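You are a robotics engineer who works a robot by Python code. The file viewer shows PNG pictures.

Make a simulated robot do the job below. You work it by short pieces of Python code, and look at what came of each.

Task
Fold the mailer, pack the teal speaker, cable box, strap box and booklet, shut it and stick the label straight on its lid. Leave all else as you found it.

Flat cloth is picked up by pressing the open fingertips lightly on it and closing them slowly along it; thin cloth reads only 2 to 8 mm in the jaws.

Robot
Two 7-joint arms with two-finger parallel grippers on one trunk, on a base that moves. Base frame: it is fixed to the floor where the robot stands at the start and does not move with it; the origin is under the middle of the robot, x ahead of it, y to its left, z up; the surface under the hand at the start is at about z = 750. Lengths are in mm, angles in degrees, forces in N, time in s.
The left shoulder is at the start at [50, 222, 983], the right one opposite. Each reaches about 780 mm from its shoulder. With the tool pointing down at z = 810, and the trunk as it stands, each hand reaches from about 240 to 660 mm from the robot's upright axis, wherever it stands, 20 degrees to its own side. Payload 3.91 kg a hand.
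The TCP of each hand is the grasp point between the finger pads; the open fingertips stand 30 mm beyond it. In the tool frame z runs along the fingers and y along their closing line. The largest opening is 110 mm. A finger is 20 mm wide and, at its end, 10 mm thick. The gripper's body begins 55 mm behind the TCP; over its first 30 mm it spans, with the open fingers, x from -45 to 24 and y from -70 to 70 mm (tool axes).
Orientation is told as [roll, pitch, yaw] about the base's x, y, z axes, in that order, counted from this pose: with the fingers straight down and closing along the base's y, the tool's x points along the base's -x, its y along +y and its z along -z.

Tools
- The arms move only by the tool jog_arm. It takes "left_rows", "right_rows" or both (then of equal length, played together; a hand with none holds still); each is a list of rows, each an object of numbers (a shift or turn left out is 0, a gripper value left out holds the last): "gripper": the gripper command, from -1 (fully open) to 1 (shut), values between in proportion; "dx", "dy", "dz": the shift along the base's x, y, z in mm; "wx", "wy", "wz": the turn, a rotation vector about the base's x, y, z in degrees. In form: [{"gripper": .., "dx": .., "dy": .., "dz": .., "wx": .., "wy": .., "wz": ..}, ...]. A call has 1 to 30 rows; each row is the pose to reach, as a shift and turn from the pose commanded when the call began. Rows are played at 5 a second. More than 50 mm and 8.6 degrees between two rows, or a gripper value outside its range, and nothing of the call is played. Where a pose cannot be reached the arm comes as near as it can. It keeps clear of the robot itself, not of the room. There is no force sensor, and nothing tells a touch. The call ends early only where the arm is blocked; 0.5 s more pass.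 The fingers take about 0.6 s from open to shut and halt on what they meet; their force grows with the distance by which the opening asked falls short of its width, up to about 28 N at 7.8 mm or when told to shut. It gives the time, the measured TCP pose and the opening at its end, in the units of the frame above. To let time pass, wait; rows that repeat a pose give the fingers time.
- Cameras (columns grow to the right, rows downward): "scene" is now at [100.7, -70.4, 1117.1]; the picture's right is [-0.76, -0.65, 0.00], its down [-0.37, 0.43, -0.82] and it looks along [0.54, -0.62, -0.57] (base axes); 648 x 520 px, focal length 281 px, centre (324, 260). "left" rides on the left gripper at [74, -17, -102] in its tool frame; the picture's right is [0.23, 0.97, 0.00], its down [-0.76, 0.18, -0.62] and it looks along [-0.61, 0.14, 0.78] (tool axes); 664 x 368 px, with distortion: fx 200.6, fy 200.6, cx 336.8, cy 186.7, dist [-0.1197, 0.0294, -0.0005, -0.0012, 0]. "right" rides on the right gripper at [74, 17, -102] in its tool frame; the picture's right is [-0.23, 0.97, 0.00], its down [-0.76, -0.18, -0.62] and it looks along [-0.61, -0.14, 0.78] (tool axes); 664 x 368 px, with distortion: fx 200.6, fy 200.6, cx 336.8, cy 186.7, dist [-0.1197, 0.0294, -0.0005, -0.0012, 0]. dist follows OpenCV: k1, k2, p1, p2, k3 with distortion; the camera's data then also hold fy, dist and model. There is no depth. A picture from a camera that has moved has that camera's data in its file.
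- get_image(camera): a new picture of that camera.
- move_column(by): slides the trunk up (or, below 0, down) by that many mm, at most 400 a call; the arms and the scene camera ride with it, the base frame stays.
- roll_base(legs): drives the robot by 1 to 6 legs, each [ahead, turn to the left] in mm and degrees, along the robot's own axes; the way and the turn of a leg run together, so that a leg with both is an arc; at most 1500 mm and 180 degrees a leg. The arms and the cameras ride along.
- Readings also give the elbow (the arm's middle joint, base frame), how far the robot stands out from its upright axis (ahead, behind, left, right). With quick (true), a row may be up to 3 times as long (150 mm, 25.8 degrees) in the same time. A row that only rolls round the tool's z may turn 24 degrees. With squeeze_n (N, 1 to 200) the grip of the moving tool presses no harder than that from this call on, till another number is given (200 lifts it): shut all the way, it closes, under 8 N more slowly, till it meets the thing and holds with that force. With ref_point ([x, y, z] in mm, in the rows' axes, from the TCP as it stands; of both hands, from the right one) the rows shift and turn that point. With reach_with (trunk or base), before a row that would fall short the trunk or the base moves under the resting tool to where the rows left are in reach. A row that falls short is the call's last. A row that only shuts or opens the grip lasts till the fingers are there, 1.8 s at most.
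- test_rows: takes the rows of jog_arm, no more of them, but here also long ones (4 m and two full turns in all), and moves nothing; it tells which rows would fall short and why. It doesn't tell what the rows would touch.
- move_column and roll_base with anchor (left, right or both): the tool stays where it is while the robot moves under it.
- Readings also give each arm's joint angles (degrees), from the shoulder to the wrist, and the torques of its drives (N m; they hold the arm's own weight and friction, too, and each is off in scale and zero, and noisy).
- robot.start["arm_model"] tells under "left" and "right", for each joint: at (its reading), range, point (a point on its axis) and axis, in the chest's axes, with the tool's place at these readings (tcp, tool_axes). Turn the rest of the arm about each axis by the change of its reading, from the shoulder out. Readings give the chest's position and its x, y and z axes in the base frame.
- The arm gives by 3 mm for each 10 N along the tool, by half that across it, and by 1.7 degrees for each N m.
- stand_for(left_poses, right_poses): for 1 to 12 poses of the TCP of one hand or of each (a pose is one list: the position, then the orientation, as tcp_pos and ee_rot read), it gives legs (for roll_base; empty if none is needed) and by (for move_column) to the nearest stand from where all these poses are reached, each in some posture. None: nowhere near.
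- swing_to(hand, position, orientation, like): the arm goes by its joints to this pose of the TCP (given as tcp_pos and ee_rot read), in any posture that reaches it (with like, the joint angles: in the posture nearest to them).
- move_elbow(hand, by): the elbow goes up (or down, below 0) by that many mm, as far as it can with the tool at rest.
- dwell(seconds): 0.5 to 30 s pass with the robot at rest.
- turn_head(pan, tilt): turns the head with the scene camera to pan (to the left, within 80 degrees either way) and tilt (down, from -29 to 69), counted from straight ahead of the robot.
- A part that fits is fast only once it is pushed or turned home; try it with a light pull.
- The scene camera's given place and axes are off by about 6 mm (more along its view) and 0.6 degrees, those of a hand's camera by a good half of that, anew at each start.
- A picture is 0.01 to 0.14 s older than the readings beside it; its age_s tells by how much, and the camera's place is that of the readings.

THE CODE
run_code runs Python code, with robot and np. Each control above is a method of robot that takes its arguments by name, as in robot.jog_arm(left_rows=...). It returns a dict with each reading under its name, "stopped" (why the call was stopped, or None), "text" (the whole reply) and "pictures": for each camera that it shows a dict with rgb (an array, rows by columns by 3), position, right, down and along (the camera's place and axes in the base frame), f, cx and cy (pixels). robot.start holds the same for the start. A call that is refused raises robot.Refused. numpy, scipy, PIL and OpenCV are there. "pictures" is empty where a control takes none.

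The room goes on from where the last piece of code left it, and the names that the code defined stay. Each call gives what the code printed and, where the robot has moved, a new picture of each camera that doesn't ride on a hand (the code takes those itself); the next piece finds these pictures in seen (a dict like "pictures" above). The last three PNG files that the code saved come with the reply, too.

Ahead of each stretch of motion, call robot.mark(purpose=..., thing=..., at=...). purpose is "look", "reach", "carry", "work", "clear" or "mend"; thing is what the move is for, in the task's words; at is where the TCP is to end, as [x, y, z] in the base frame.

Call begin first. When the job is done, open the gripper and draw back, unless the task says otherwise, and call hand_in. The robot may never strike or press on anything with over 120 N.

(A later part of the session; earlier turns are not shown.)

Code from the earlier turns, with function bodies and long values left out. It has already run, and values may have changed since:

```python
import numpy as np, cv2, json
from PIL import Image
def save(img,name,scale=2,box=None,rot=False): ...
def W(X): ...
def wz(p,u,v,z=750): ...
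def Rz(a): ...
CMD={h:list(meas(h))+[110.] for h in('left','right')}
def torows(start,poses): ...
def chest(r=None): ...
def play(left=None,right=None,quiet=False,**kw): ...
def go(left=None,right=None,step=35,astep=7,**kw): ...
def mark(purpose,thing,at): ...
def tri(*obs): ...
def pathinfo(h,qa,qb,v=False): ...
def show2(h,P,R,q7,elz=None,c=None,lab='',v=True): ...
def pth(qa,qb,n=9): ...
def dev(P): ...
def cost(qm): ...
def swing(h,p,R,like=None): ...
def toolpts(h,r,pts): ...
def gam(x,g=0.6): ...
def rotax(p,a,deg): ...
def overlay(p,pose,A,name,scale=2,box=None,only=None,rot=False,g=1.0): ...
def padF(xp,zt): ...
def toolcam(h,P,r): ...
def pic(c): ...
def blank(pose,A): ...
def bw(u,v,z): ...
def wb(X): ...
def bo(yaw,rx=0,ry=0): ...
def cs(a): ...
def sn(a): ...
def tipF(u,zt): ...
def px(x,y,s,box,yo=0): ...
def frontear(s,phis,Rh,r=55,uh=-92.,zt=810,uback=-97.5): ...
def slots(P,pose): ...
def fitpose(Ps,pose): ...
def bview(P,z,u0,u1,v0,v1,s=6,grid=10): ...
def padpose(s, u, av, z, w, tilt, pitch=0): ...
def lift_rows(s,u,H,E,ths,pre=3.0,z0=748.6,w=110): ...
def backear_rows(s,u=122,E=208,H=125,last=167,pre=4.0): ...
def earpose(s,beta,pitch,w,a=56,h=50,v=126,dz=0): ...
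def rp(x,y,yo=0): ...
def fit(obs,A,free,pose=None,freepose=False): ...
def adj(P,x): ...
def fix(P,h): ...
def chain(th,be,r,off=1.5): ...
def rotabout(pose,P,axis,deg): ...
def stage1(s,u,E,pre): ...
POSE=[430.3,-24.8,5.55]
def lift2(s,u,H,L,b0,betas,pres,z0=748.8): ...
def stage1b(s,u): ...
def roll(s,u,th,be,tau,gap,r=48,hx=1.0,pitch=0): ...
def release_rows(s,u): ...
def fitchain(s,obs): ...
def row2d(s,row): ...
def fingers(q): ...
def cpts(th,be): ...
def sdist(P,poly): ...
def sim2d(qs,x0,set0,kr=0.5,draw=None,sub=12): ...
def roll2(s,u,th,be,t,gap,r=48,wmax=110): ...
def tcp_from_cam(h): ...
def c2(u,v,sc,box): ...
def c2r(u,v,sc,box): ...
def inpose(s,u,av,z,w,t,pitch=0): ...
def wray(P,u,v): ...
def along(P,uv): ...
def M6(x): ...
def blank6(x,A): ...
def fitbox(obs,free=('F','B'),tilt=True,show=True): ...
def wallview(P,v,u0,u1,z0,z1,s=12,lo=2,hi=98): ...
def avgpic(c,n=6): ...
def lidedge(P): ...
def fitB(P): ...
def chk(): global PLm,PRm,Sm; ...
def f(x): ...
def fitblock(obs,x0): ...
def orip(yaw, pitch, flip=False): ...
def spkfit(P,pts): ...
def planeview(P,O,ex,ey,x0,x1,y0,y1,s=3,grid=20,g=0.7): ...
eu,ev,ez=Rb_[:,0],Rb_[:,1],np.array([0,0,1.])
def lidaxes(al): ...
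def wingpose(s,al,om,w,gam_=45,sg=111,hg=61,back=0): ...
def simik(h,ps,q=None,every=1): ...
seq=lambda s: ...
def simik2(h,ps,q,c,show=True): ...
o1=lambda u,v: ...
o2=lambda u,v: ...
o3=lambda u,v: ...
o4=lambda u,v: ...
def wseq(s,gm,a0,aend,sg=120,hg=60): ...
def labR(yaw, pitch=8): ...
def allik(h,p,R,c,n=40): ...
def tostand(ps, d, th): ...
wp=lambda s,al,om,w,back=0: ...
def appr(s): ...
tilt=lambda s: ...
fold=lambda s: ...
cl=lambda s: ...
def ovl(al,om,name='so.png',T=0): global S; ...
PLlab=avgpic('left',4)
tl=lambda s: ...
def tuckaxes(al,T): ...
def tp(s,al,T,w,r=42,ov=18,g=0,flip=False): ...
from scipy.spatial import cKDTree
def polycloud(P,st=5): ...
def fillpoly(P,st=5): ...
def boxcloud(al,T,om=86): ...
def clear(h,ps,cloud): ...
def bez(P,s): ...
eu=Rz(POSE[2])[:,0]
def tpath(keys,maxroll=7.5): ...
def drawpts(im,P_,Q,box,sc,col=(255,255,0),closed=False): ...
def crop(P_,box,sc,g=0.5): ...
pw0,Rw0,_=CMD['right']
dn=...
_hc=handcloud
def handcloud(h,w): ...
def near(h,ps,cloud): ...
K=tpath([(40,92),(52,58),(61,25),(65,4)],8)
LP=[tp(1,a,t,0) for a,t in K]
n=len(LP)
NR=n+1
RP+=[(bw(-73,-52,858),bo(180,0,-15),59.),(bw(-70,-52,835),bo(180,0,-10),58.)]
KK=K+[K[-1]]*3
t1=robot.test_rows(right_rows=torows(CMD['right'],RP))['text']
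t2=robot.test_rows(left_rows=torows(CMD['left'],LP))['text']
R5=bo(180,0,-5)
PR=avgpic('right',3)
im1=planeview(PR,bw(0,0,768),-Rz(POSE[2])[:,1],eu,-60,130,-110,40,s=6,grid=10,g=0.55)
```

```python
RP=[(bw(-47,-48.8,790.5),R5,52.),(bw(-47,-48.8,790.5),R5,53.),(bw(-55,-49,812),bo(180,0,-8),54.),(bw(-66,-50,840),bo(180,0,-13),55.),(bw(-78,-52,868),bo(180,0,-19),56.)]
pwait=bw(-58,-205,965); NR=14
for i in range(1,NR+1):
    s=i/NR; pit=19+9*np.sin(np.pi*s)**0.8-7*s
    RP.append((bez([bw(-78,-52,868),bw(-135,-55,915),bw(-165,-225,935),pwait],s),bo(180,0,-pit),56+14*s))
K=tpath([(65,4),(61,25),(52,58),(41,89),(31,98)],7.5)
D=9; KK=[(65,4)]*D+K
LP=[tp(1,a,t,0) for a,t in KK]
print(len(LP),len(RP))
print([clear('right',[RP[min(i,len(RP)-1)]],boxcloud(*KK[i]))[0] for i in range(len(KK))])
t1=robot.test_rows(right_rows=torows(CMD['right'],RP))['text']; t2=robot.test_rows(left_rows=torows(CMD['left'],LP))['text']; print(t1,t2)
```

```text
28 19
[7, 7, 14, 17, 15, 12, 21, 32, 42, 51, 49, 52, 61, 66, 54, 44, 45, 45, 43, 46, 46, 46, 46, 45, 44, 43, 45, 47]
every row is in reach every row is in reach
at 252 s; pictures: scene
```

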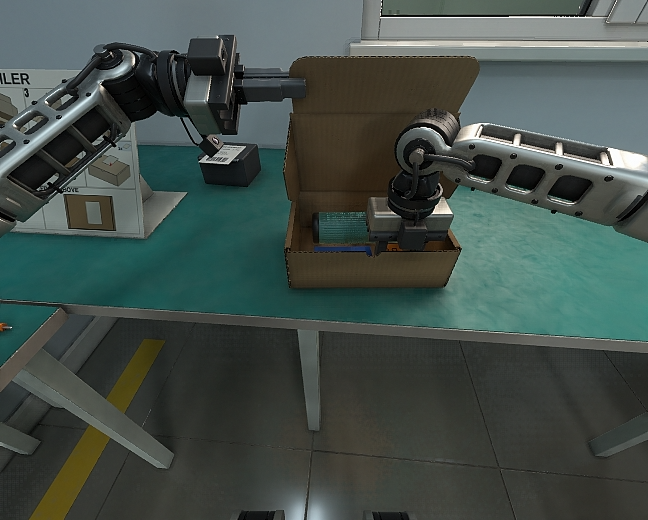

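```python
mark('clear','strap box',RP[4][0])
r=play(right=RP[:5],quiet=True)
mark('work','mailer lid and tuck flap',LP[-1][0])
r=play(left=LP[5:],right=RP[5:])
PL=avgpic('left',3); PR=avgpic('right',3); S=avgpic('scene',4)
save(gam(S['rgb'],0.6),'s.png',7,box=(275,165,480,300))
im=planeview(PL,bw(0,119,0),eu,ez,-110,100,800,950,s=5,grid=10,g=0.55)
im2=planeview(PR,bw(0,-119,0),eu,ez,-110,100,800,950,s=5,grid=10,g=0.7); Image.fromarray(np.vstack([im,im2])).save('p.png')
save(gam(PR['rgb'],0.7),'r.png',3,box=(0,0,400,300))
```

```text
left at [344.2  87.5 885.6] err [0.3 0.2 1.2] rot err [-0.3  0.6  0.2] w 1.7 q [37, 32, -30, 96, -57, 60, -41] el [ 75. 387. 788.]
right at [ 386.6 -240.2  964.7] err [ 0.7 -0.8 -0.3] rot err [ 0.2  0.1 -0.5] w 69.4 q [102, 53, -74, 95, -89, 106, 41] el [ 163. -429. 1026.]
t 259.7 chest [-113.8   -2.6  982.9] stopped None
at 260 s; pictures: scene, s.png, p.png, r.png
```

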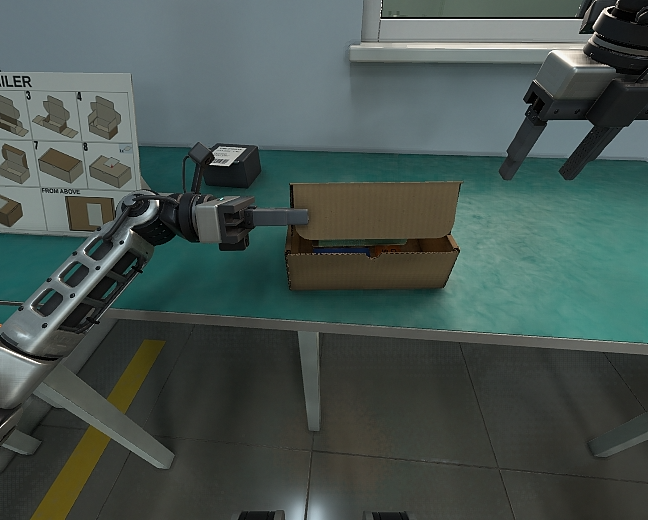

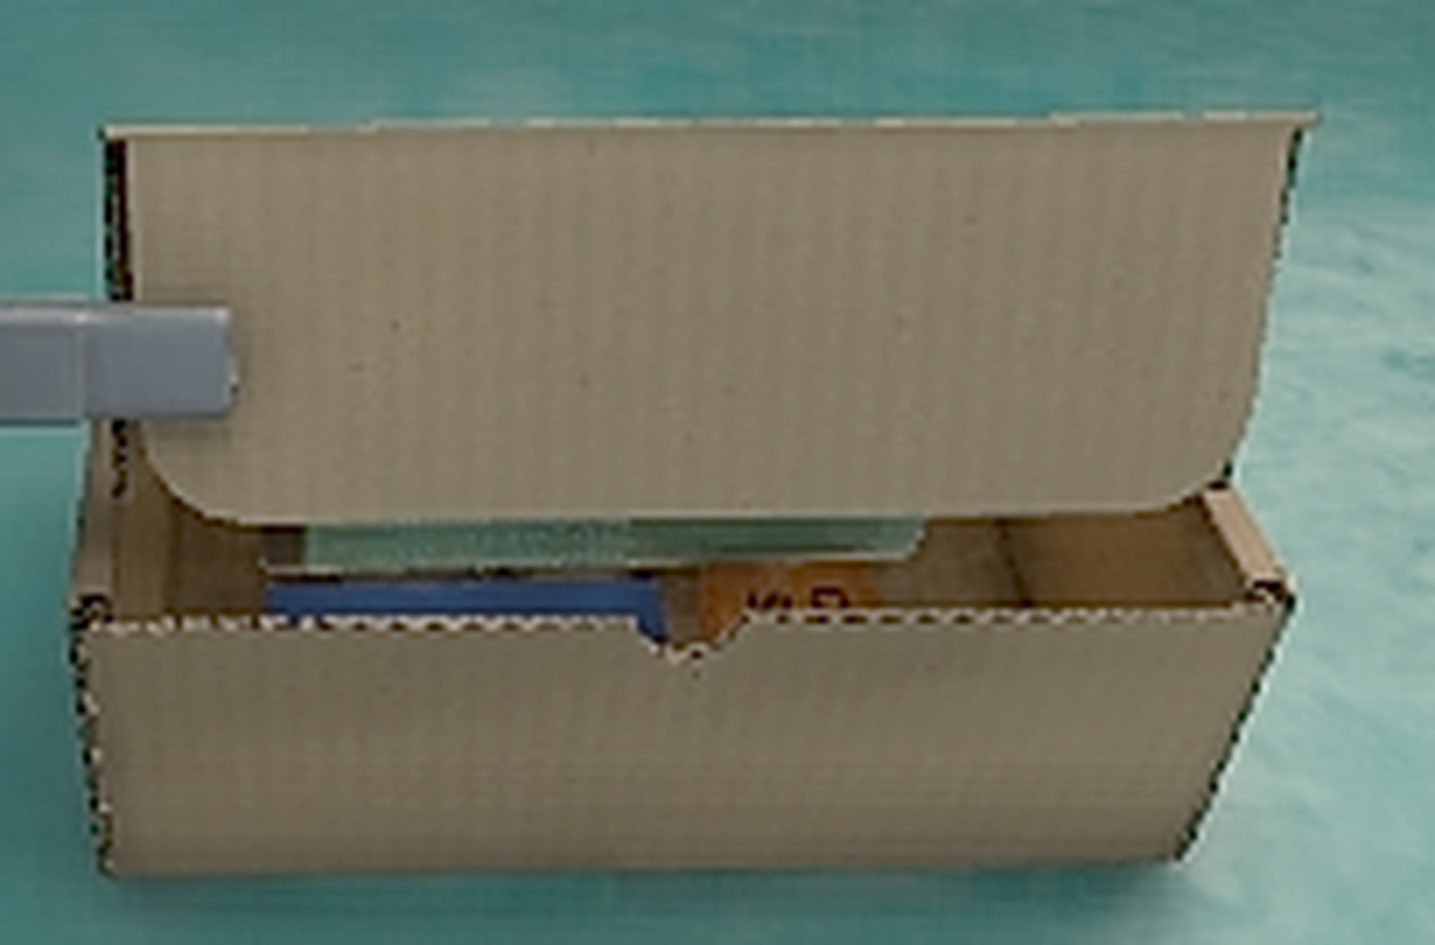

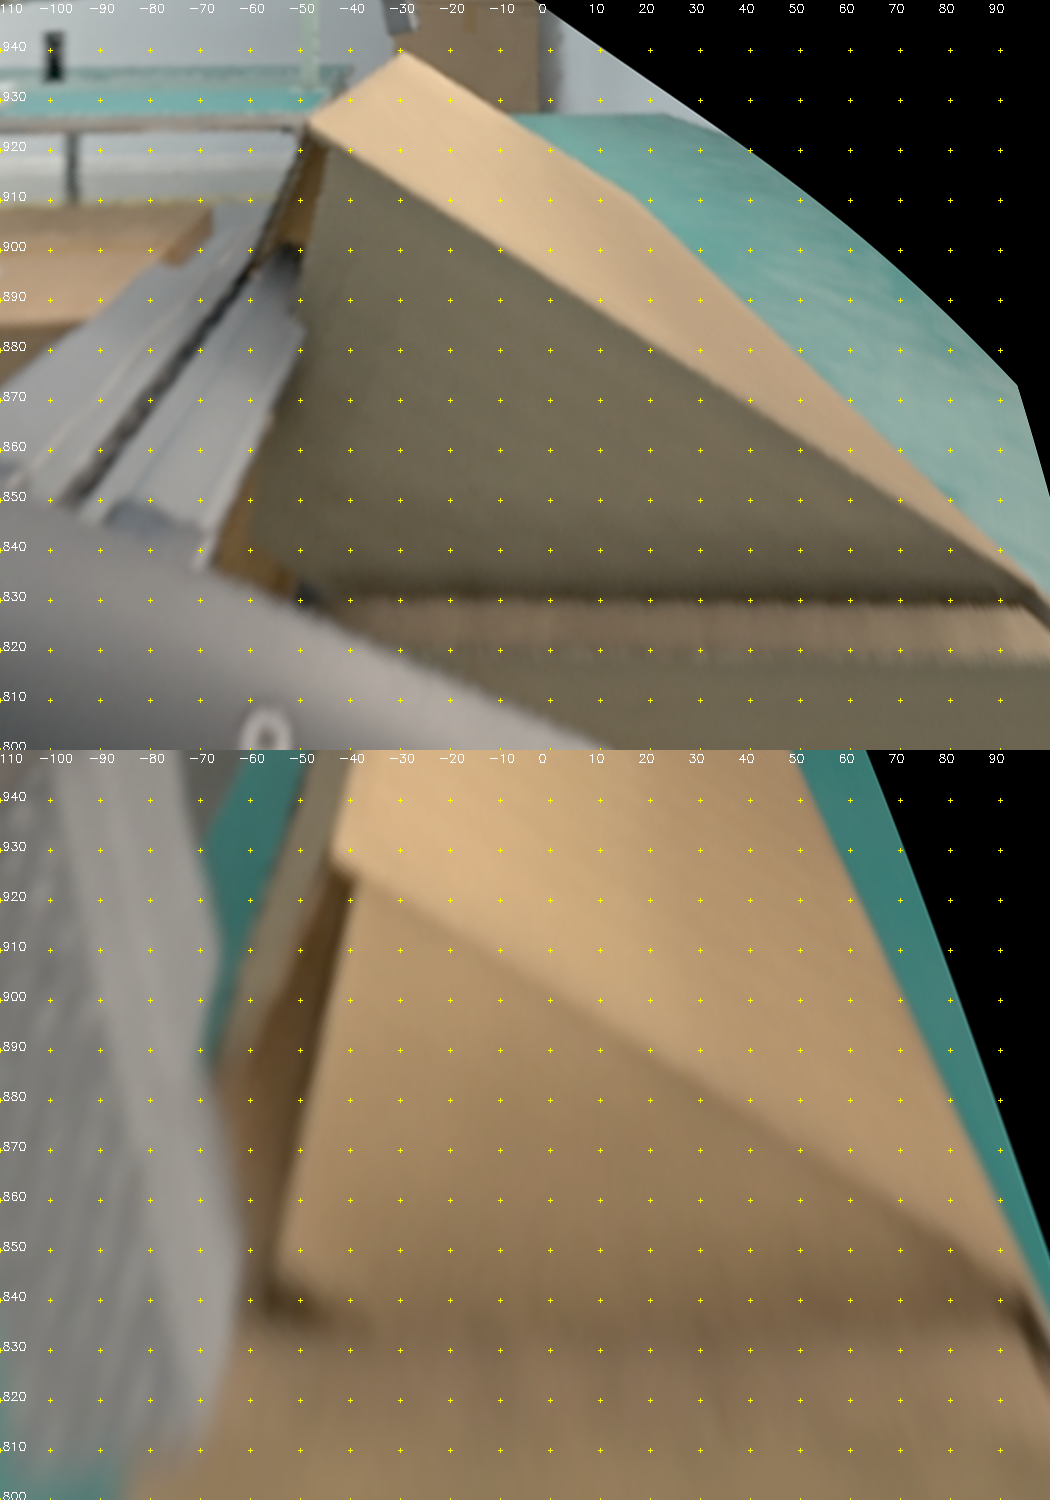

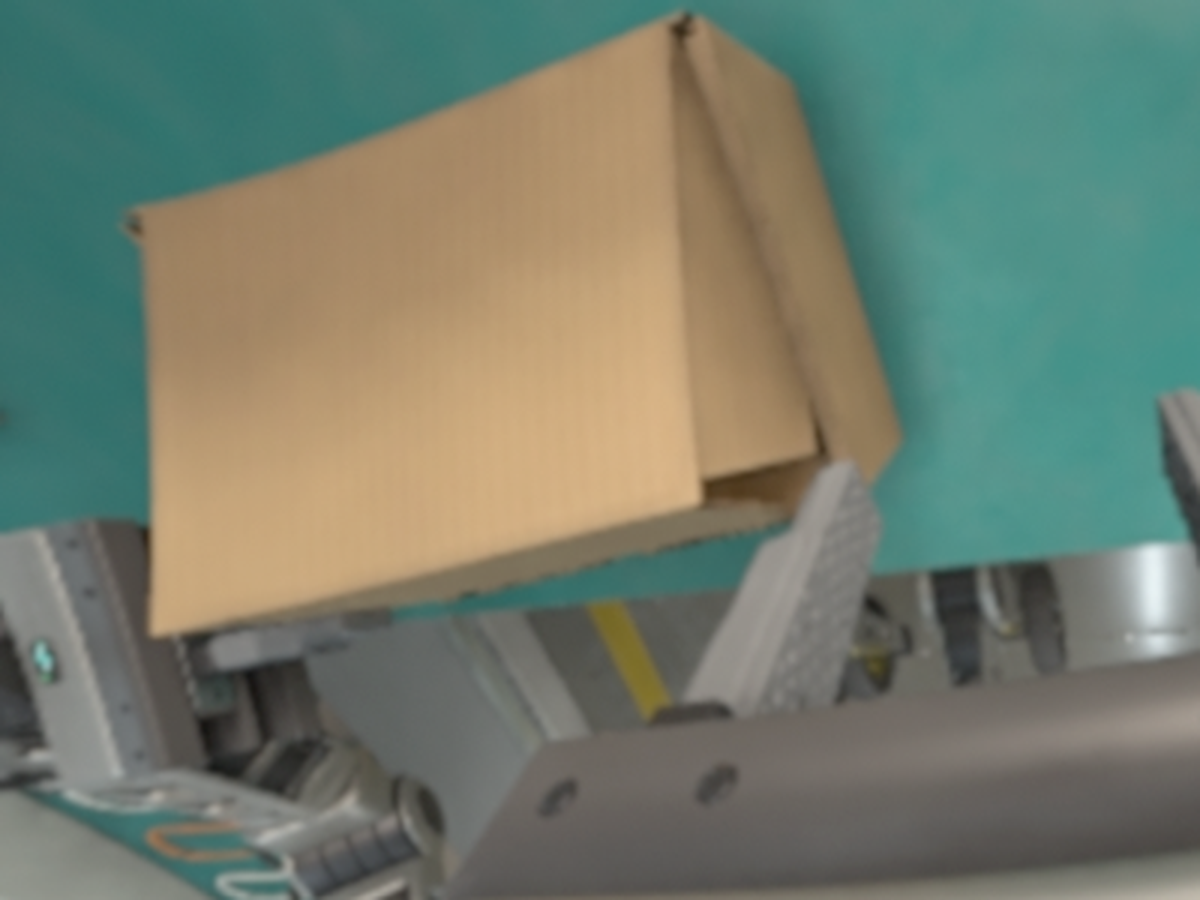

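```python
def presspose(al,gap=0,s=148,v=-10,pit=12,w=70):
    O,es,eh,ev=lidaxes(al); R=bo(180,0,-pit)
    c=O+s*es-(1.5+gap)*eh+v*ev
    return (c+10*R[:,0]-30*R[:,2],R,float(w))
K=[(29,98),(27,97.5),(25,97),(23.5,96),(22,95),(20.5,94.5)]
LP=[tp(1,a,t,0) for a,t in K]
pp=presspose(20.5,2.5); print(wb(pp[0]).round(1))
RP=[(bez([pwait,bw(-55,-120,975),bw(-45,-20,975),pp[0]],s),pp[1],70.) for s in(0.1,0.22,0.35,0.48,0.6,0.72,0.83,0.93,1.0)]
KK=K+[K[-1]]*3
print([clear('right',[RP[i]],boxcloud(*KK[max(i-1,0)]))[0] for i in range(len(RP))])
t1=robot.test_rows(right_rows=torows(CMD['right'],RP))['text']; t2=robot.test_rows(left_rows=torows(CMD['left'],LP))['text']; print(t1,t2)
assert 'every' in t1 and 'every' in t2
mark('work','mailer lid and tuck flap',LP[-1][0])
r=play(left=LP,right=RP)
PL=avgpic('left',3); PR=avgpic('right',3); S=avgpic('scene',4)
save(gam(S['rgb'],0.6),'s.png',7,box=(275,165,480,300))
im=planeview(PL,bw(0,119,0),eu,ez,-110,100,800,950,s=5,grid=10,g=0.55); Image.fromarray(im).save('p.png')
save(gam(PR['rgb'],0.7),'r.png',2)
```

```text
[-39.7  -9.7 923.8]
[30, 26, 31, 34, 34, 32, 28, 19, 10]
every row is in reach every row is in reach
left at [335.3  87.6 854.7] err [-0.2  1.2 -0.4] rot err [-0.1  0.1 -0. ] w 1.7 q [33, 31, -29, 96, -58, 61, -51] el [ 61. 380. 772.]
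right at [382.6 -43.8 922.8] err [-1.4 -0.6 -1. ] rot err [ 0.1  0.1 -0.5] w 69.4 q [102, 25, -82, 90, -90, 98, 64] el [ 235. -305. 1040.]
t 261.9 chest [-112.6   -4.3  980.6] stopped None
at 262 s; pictures: scene, s.png, p.png, r.png
```

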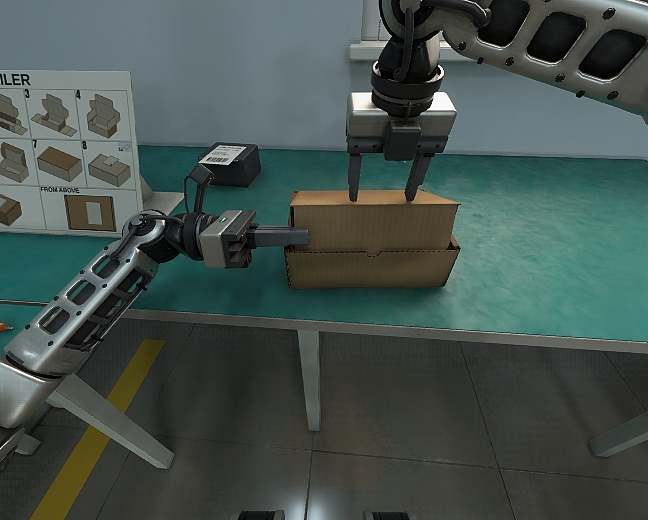

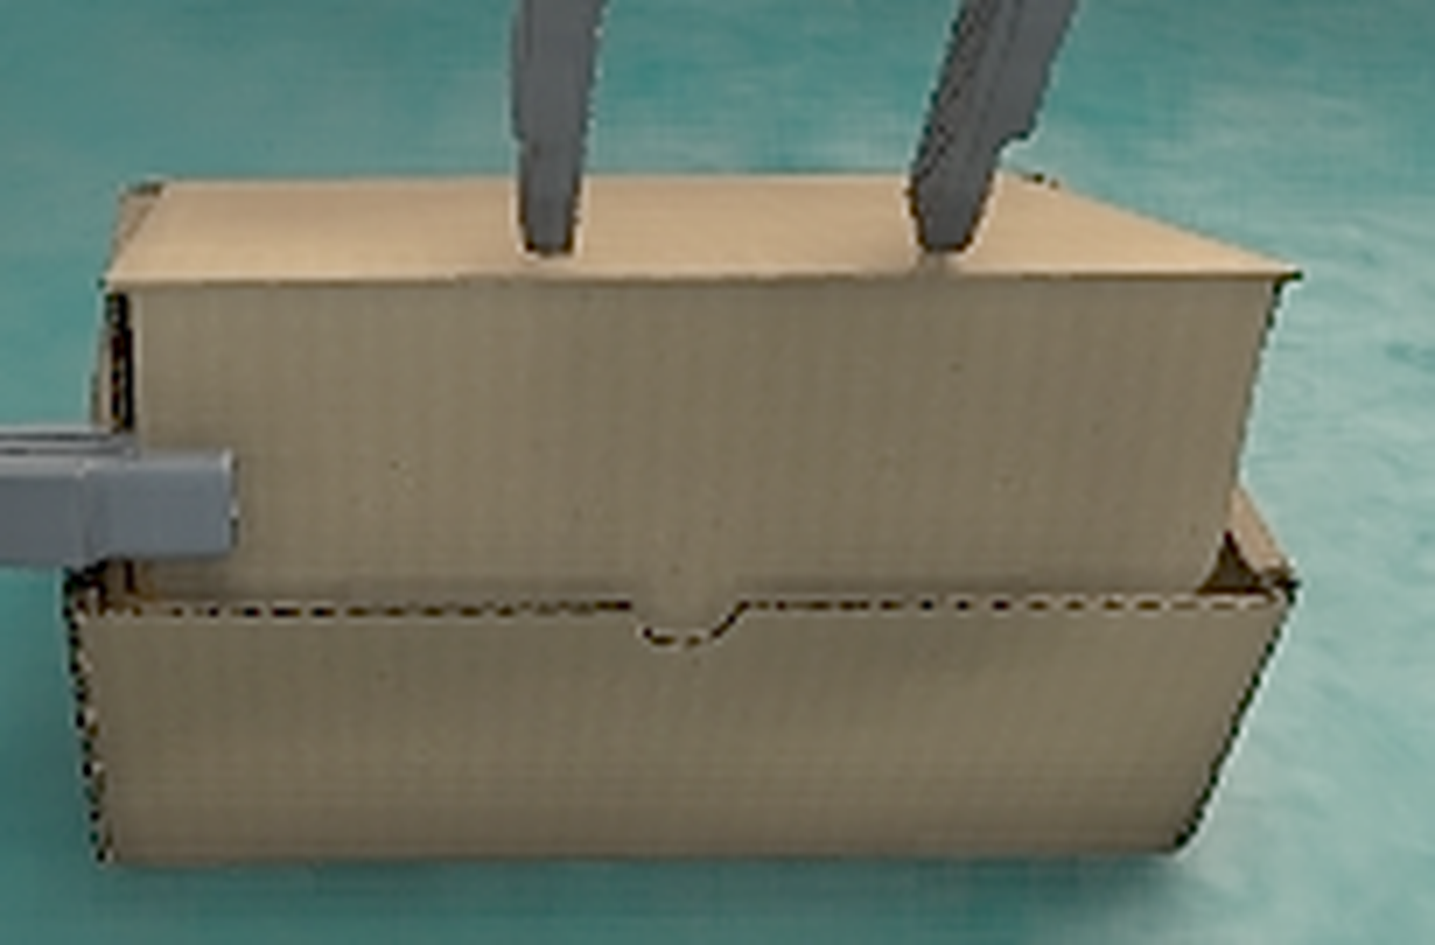

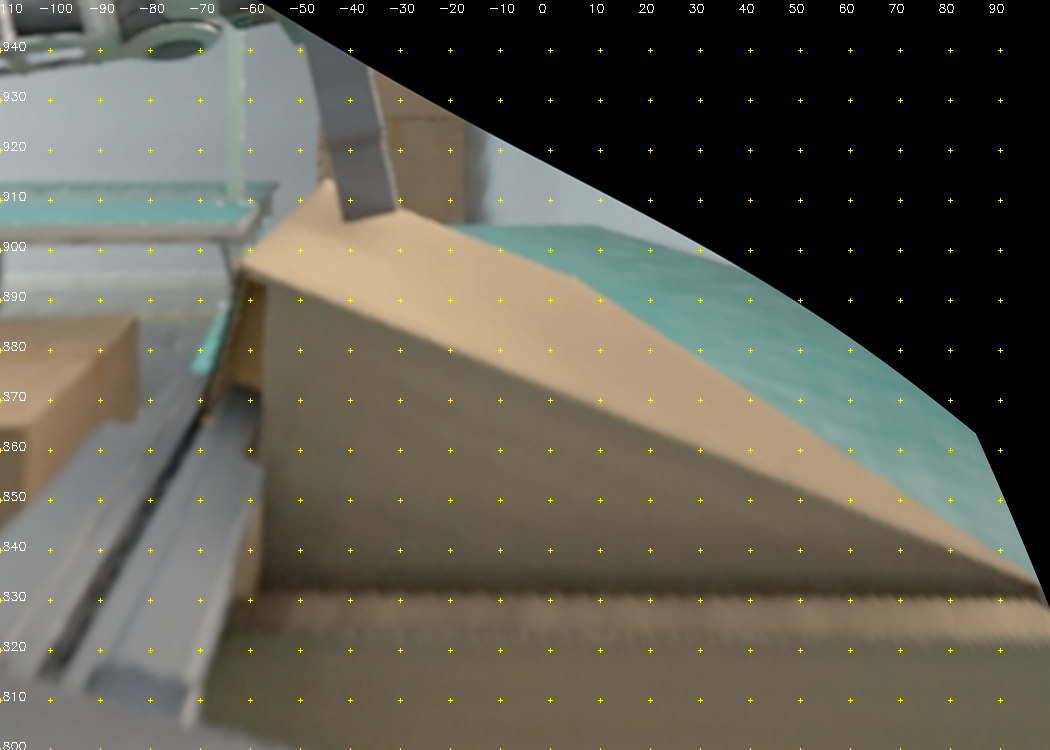

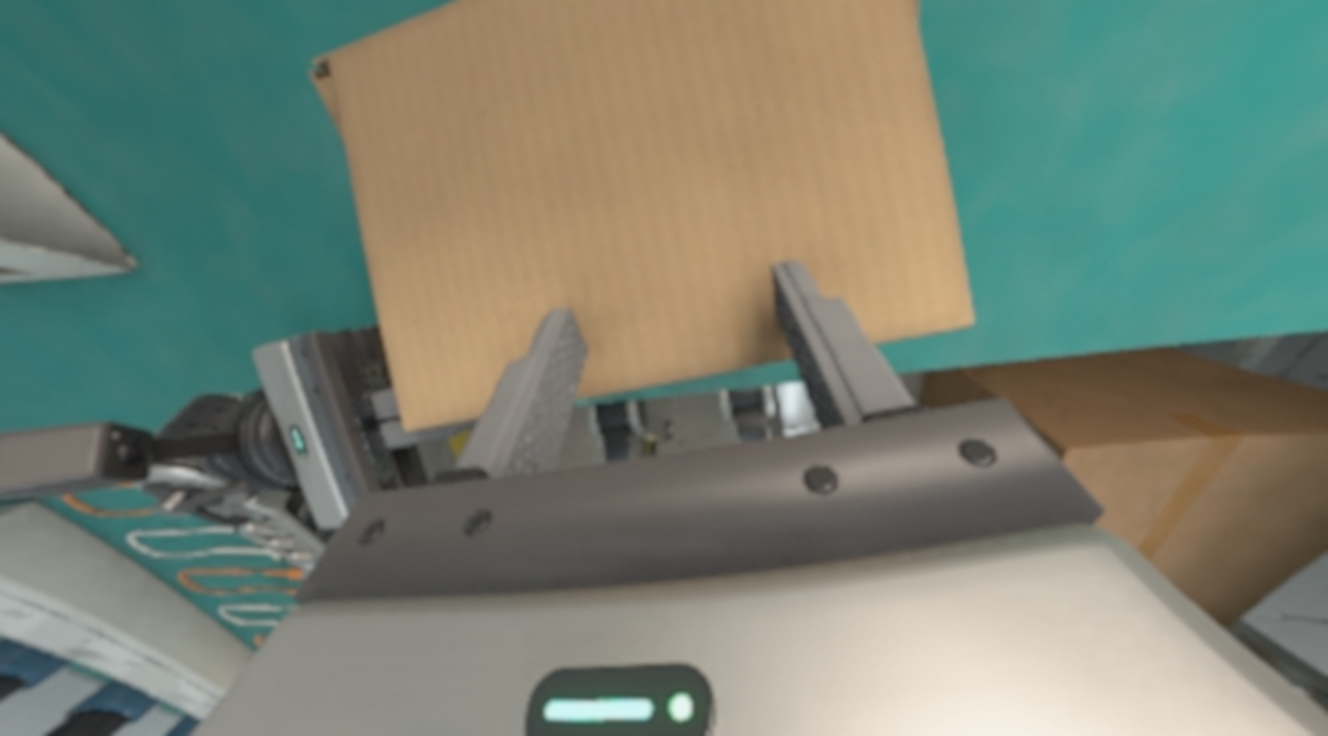

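```python
pl,Rl,_=CMD['left']; H,t,n,ev=tuckaxes(20.5,94.5)
p1=pl+1.5*n+ez*0.5
LP=[(pl+0.8*n,Rl,9.),(p1,Rl,9.),(p1,Rl,9.),(p1+ev*14,Rl,9.),(p1+ev*34,Rl,9.),(p1+ev*55+ez*3,Rl,12.)]
RP=[presspose(20.5,1.0)]*5+[presspose(a,0) for a in(19,16,13,10,7.5,5,3,1.5,0.3,-0.6,-0.6)]
t1=robot.test_rows(right_rows=torows(CMD['right'],RP))['text']; t2=robot.test_rows(left_rows=torows(CMD['left'],LP))['text']; print(t1,t2)
assert 'every' in t1 and 'every' in t2
mark('work','mailer lid',RP[-1][0])
r=play(left=LP,right=RP)
PL=avgpic('left',3); PR=avgpic('right',3); S=avgpic('scene',4)
save(gam(S['rgb'],0.6),'s.png',7,box=(275,165,480,300))
save(gam(PL['rgb'],0.7),'l.png',2)
save(gam(PR['rgb'],0.7),'r.png',2)
print(wb(toolpts('right',r,[(-10,0,30)])[0]).round(1))
```

```text
every row is in reach every row is in reach
left at [329.8 142.9 859.7] err [1.5 1.9 0.7] rot err [-0.1  0.3  0.1] w 11.7 q [31, 37, -24, 95, -52, 67, -54] el [ 41. 404. 782.]
right at [371.7 -45.2 867.6] err [-1.5 -0.8 -0.6] rot err [ 0.1  0.1 -0.5] w 69.4 q [97, 28, -85, 96, -94, 93, 68] el [ 235. -317. 1014.]
t 265.1 chest [-112.3   -4.2  980.6] stopped None
[-55.7 -10.3 836.2]
at 265 s; pictures: scene, s.png, l.png, r.png
```

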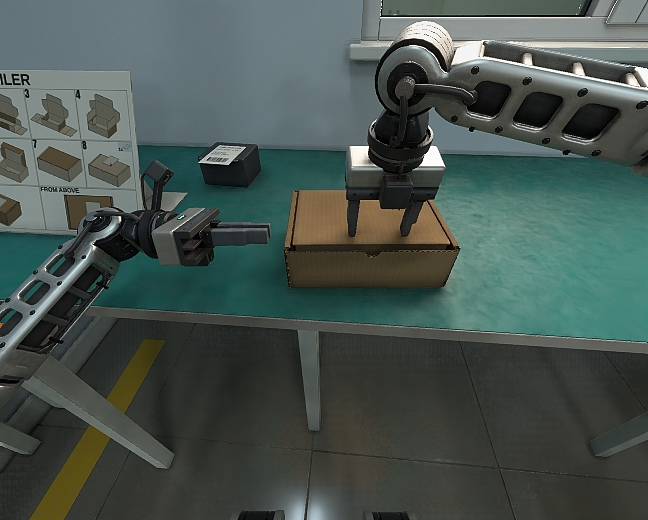

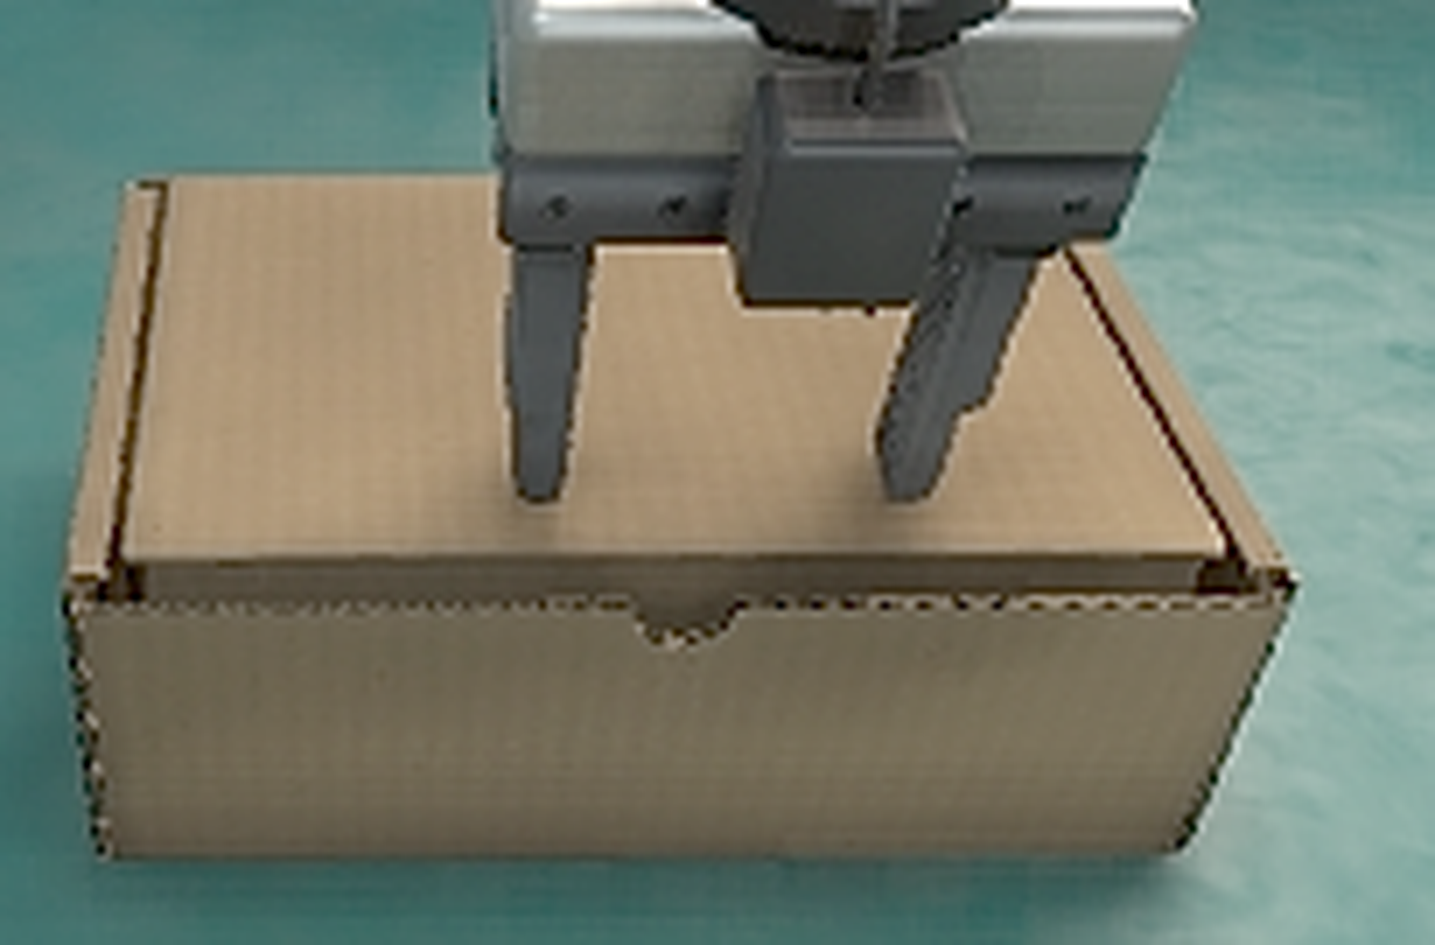

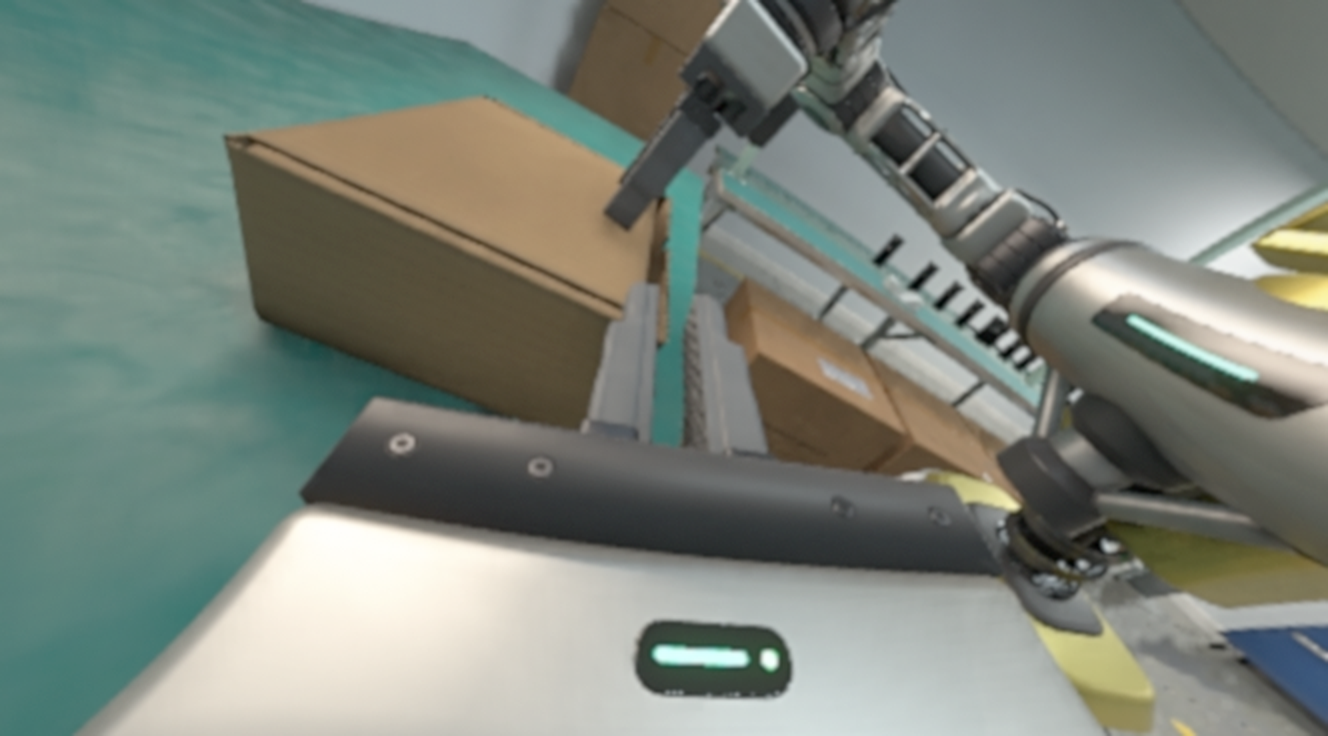

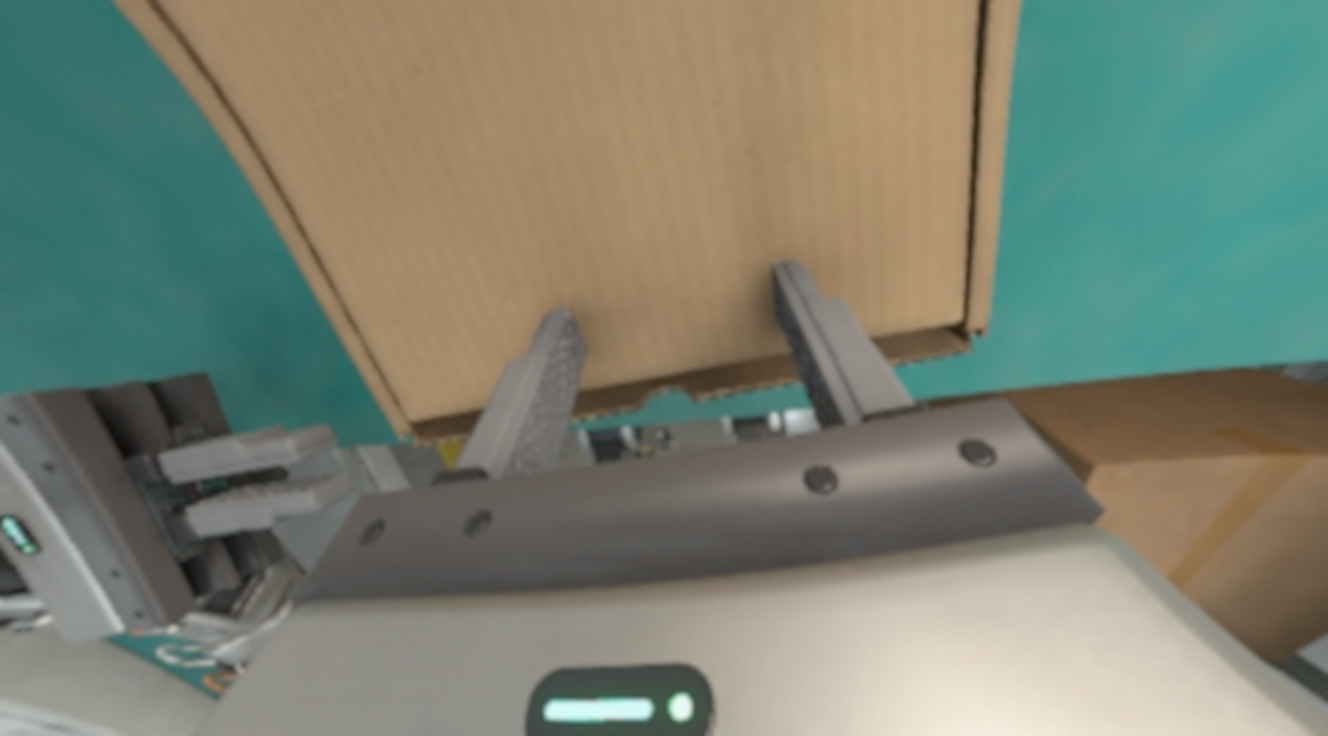

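```python
S=avgpic('scene',10)
save(gam(S['rgb'],0.7),'s.png',16,box=(192,136,268,194))
save(gam(PLlab['rgb'],0.7),'l.png',6,box=(10,0,210,160))
```

```text
at 265 s; pictures: s.png, l.png
```

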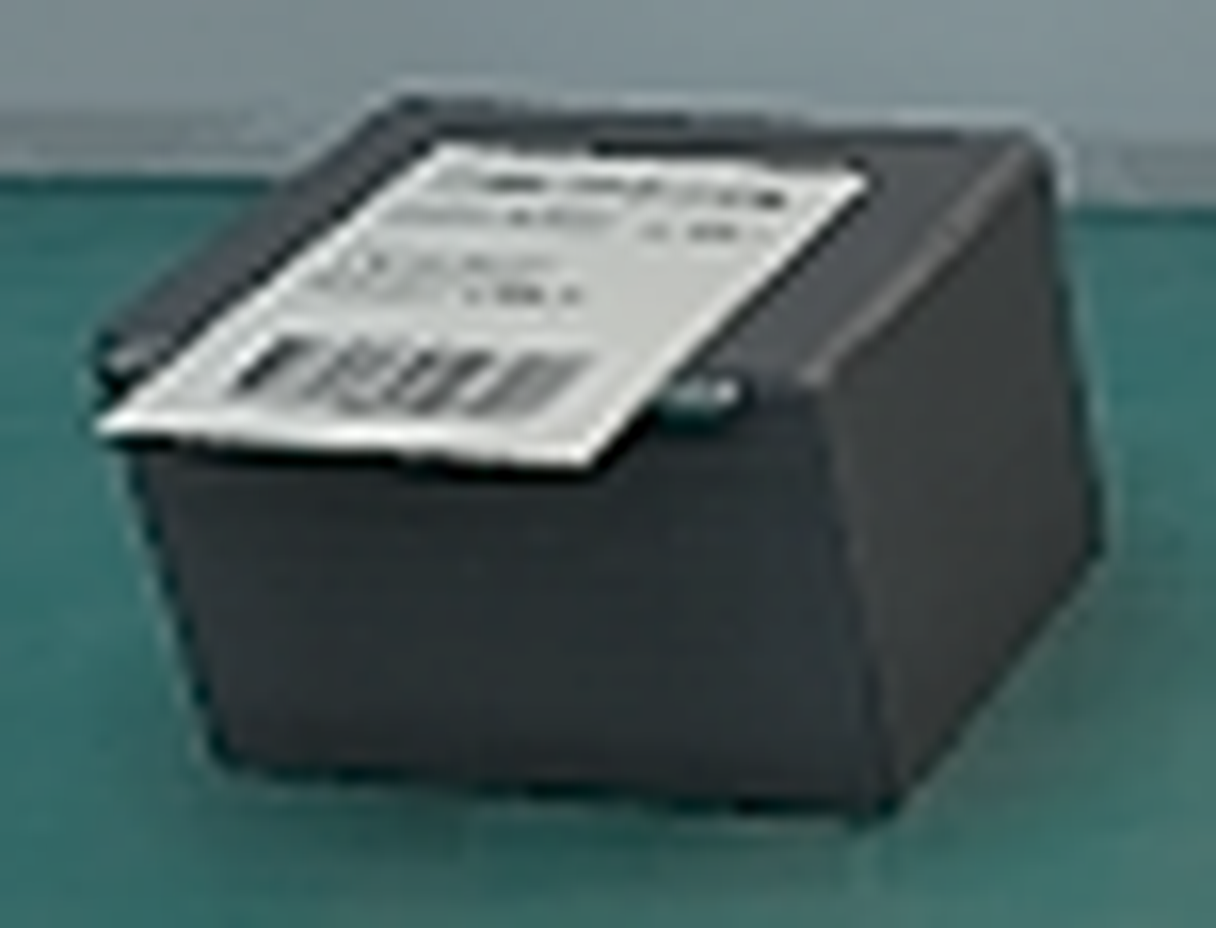

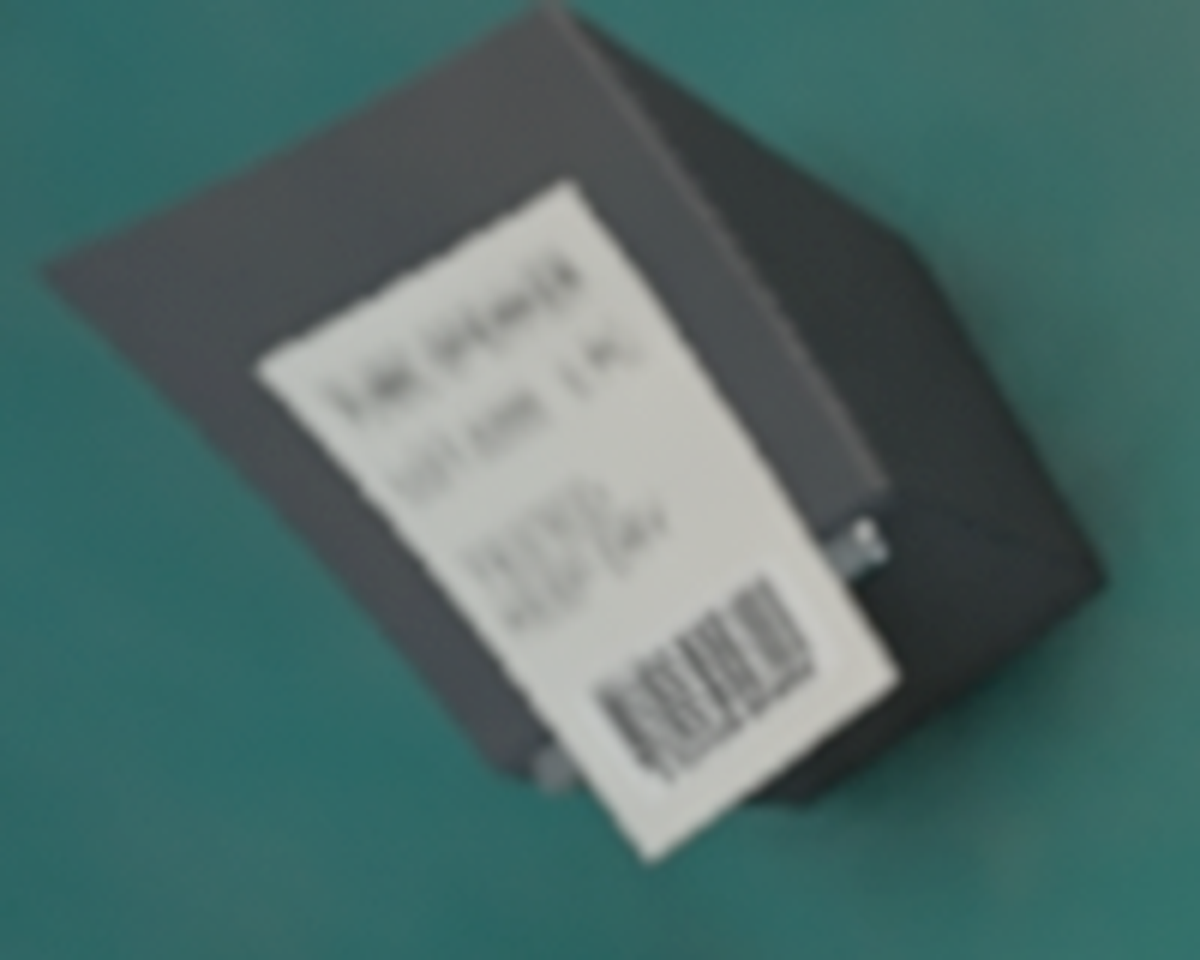

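```python
bs=(192,136); bl=(10,0)
pts={'nl':((88,436),(650,868)),'nr':((592,470),(903,678)),'fr':((872,172),(569,177)),'fl':((440,142),(252,371)),
     'top_nr':((825,385),(892,490)),'top_fl':((392,92),(40,270)),'bot_nr':((885,820),(1108,582)),'bot_nl':((222,768),(805,805)),'bot_fr':((1105,545),(905,240)),'bar_r':((735,400),(880,540))}
LB={}
for k,(a,b) in pts.items():
    X,e=tri((S,*c2(*a,16,bs)),(PLlab,*c2(*b,6,bl))); LB[k]=X; print(k,X,e)
print(np.linalg.norm(LB['nl']-LB['nr']),np.linalg.norm(LB['fl']-LB['fr']),np.linalg.norm(LB['nl']-LB['fl']),np.linalg.norm(LB['nr']-LB['fr']))
for z in(818,822,826):
    Q={k:wz(PLlab,*c2(*pts[k][1],6,bl),z) for k in('nl','nr','fr','fl')}; print(z,{k:v[:2].round(1) for k,v in Q.items()})
print([wz(PLlab,*c2(*pts[k][1],6,bl),750.2).round(1) for k in('bot_nr','bot_nl','bot_fr')])
print([wz(S,*c2(*pts[k][0],16,bs),750.2).round(1) for k in('bot_nr','bot_nl','bot_fr')])
```

```text
nl [646.1 367.3 820.8] [0.7, 0.7]
nr [641.2 287.5 820.5] [0.3, 0.3]
fr [759.3 279.6 821.6] [0.2, 0.2]
fl [759.9 355.3 824.5] [1.5, 1.5]
top_nr [673.7 262.9 821.2] [1.1, 1.1]
top_fl [790.9 375.  820.7] [0.1, 0.1]
bot_nr [676.1 266.6 746.7] [0.1, 0.1]
bot_nl [684.7 383.5 746.4] [0.3, 0.3]
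bot_fr [787.8 259.4 744.5] [0.4, 0.4]
bar_r [667.7 273.8 820.5] [0.2, 0.2]
79.9508599078209 75.75790387807729 114.49074198379532 118.3690415607053
818 {'nl': array([648.3, 370.8]), 'nr': array([643. , 289.4]), 'fr': array([763.5, 281.6]), 'fl': array([768.3, 363.2])}
822 {'nl': array([645.4, 367. ]), 'nr': array([640.1, 286.9]), 'fr': array([758.8, 279.2]), 'fl': array([763.5, 359.5])}
826 {'nl': array([642.5, 363.2]), 'nr': array([637.3, 284.4]), 'fr': array([754.1, 276.8]), 'fl': array([758.8, 355.8])}
[array([673.9, 265. , 750.2]), array([682.2, 381. , 750.2]), array([782.1, 257.5, 750.2])]
[array([669.7, 264.2, 750.2]), array([677.3, 379. , 750.2]), array([775.4, 255. , 750.2])]
at 265 s; pictures: none, as the robot has not moved
```

```python
c=chest()[0]; print(c)
LY=-3.7; Ledge=np.array([642.7,326.8,824.])
def pickpose(pit=8,ov=18,w=30,back=0,dz=0):
    R=labR(LY,pit); tip=Ledge+Rz(LY)[:,0]*ov+ez*dz
    return (tip-(30+back)*R[:,2],R,float(w))
def placepose(pit=8,ov=18,w=0,h=13,back=0):
    R=labR(POSE[2],pit); tip=bw(-49.5+ov,0,837.5+h)
    return (tip-(30+back)*R[:,2],R,float(w))
for nm,ps in(('pick',pickpose()),('place',placepose()),('place15',placepose(15))):
    sols=allik('left',ps[0],ps[1],c,50); print(nm,ps[0].round(0))
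    for q,el,m in sorted(sols,key=lambda t:t[1][2])[::3]: print('   ',q.round(0),el.round(0),round(m))
```

```text
[-112.33509733   -4.22207396  980.6       ]
pick [631. 328. 828.]
    [ 48.   8.  14.  56.  37. -30.  49.] [171. 263. 800.] 31
    [ 48.  19.  -9.  56.  40. -23.  71.] [160. 314. 806.] 42
    [  50.   26.  -23.   56. -143.   18.  -92.] [157. 343. 821.] 21
    [ 60.  -9.  54.  56.  23. -41.  18.] [200. 185. 842.] 14
    [  59.   36.  -52.   56. -164.   12.  -46.] [158. 381. 863.] 0
    [ 66.  39. -68.  56.  -4. -11. 166.] [161. 392. 888.] 6
    [ 67.  40. -71.  56.  -8. -11. 172.] [162. 393. 892.] 0
    [  71.   40.  -79.   56.  -17.  -12. -172.] [165. 396. 906.] 0
    [  81.   41. -100.   56.  -33.  -15. -141.] [173. 396. 939.] 31
    [ 89. -12. 118.  56.  -3. -46. -25.] [233. 176. 965.] 11
    [ 95.  -7. 133.  56. -10. -45. -36.] [235. 196. 994.] 14
    [100.  -2. 147.  56. 164.  44. 134.] [ 234.  220. 1014.] 0
place [362. -36. 855.]
    [ 15. -16. -47. 108. -60. -70. 132.] [ 22. 121. 711.] 7
    [ 18. -13. -49. 108. 122.  74. -46.] [ 38. 135. 712.] 10
    [  9. -22. -43. 108. -64. -63. 128.] [ -7.  95. 715.] 1
    [ 24.  -9. -54. 108. -53. -80. 139.] [ 66. 157. 718.] 14
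    [ 31.  -4. -59. 108. -48. -86. 144.] [ 97. 179. 731.] 19
    [  61.    6.  -85.  108.  -22. -106.  171.] [199. 229. 838.] 1
    [  77.    5.  -98.  108.   -5. -109. -172.] [228. 227. 911.] 0
    [  77.    5.  -98.  108.   -5. -109. -172.] [228. 227. 911.] 0
    [  96.   -0. -114.  108. -164.  108.   29.] [ 235.  199. 1003.] 0
    [ 104.   -4. -121.  108.   25. -104. -142.] [ 227.  179. 1041.] 11
    [ 127.  -23. -138.  108. -132.   86.   62.] [ 161.   89. 1131.] 0
place15 [362. -36. 858.]
    [ 16. -20. -44. 109. 125.  75. -55.] [ 26. 102. 720.] 3
    [ 13. -23. -43. 109. -57. -72. 123.] [ 12.  89. 722.] 0
    [  47.    1.  -68.  109.  -29. -101.  153.] [159. 204. 781.] 14
    [  54.    3.  -74.  109.  -22. -105.  160.] [181. 216. 809.] 10
    [ 59.   5. -78. 109. 164. 107. -14.] [197. 223. 832.] 0
    [  90.    4. -104.  109. -164.  107.   20.] [236. 220. 977.] 0
    [  91.    4. -105.  109. -164.  106.   20.] [236. 219. 979.] 0
    [  97.    2. -110.  109. -157.  104.   27.] [ 234.  209. 1011.] 7
    [ 115.   -8. -124.  109.   40.  -93. -135.] [ 208.  163. 1095.] 15
at 265 s; pictures: none, as the robot has not moved
```

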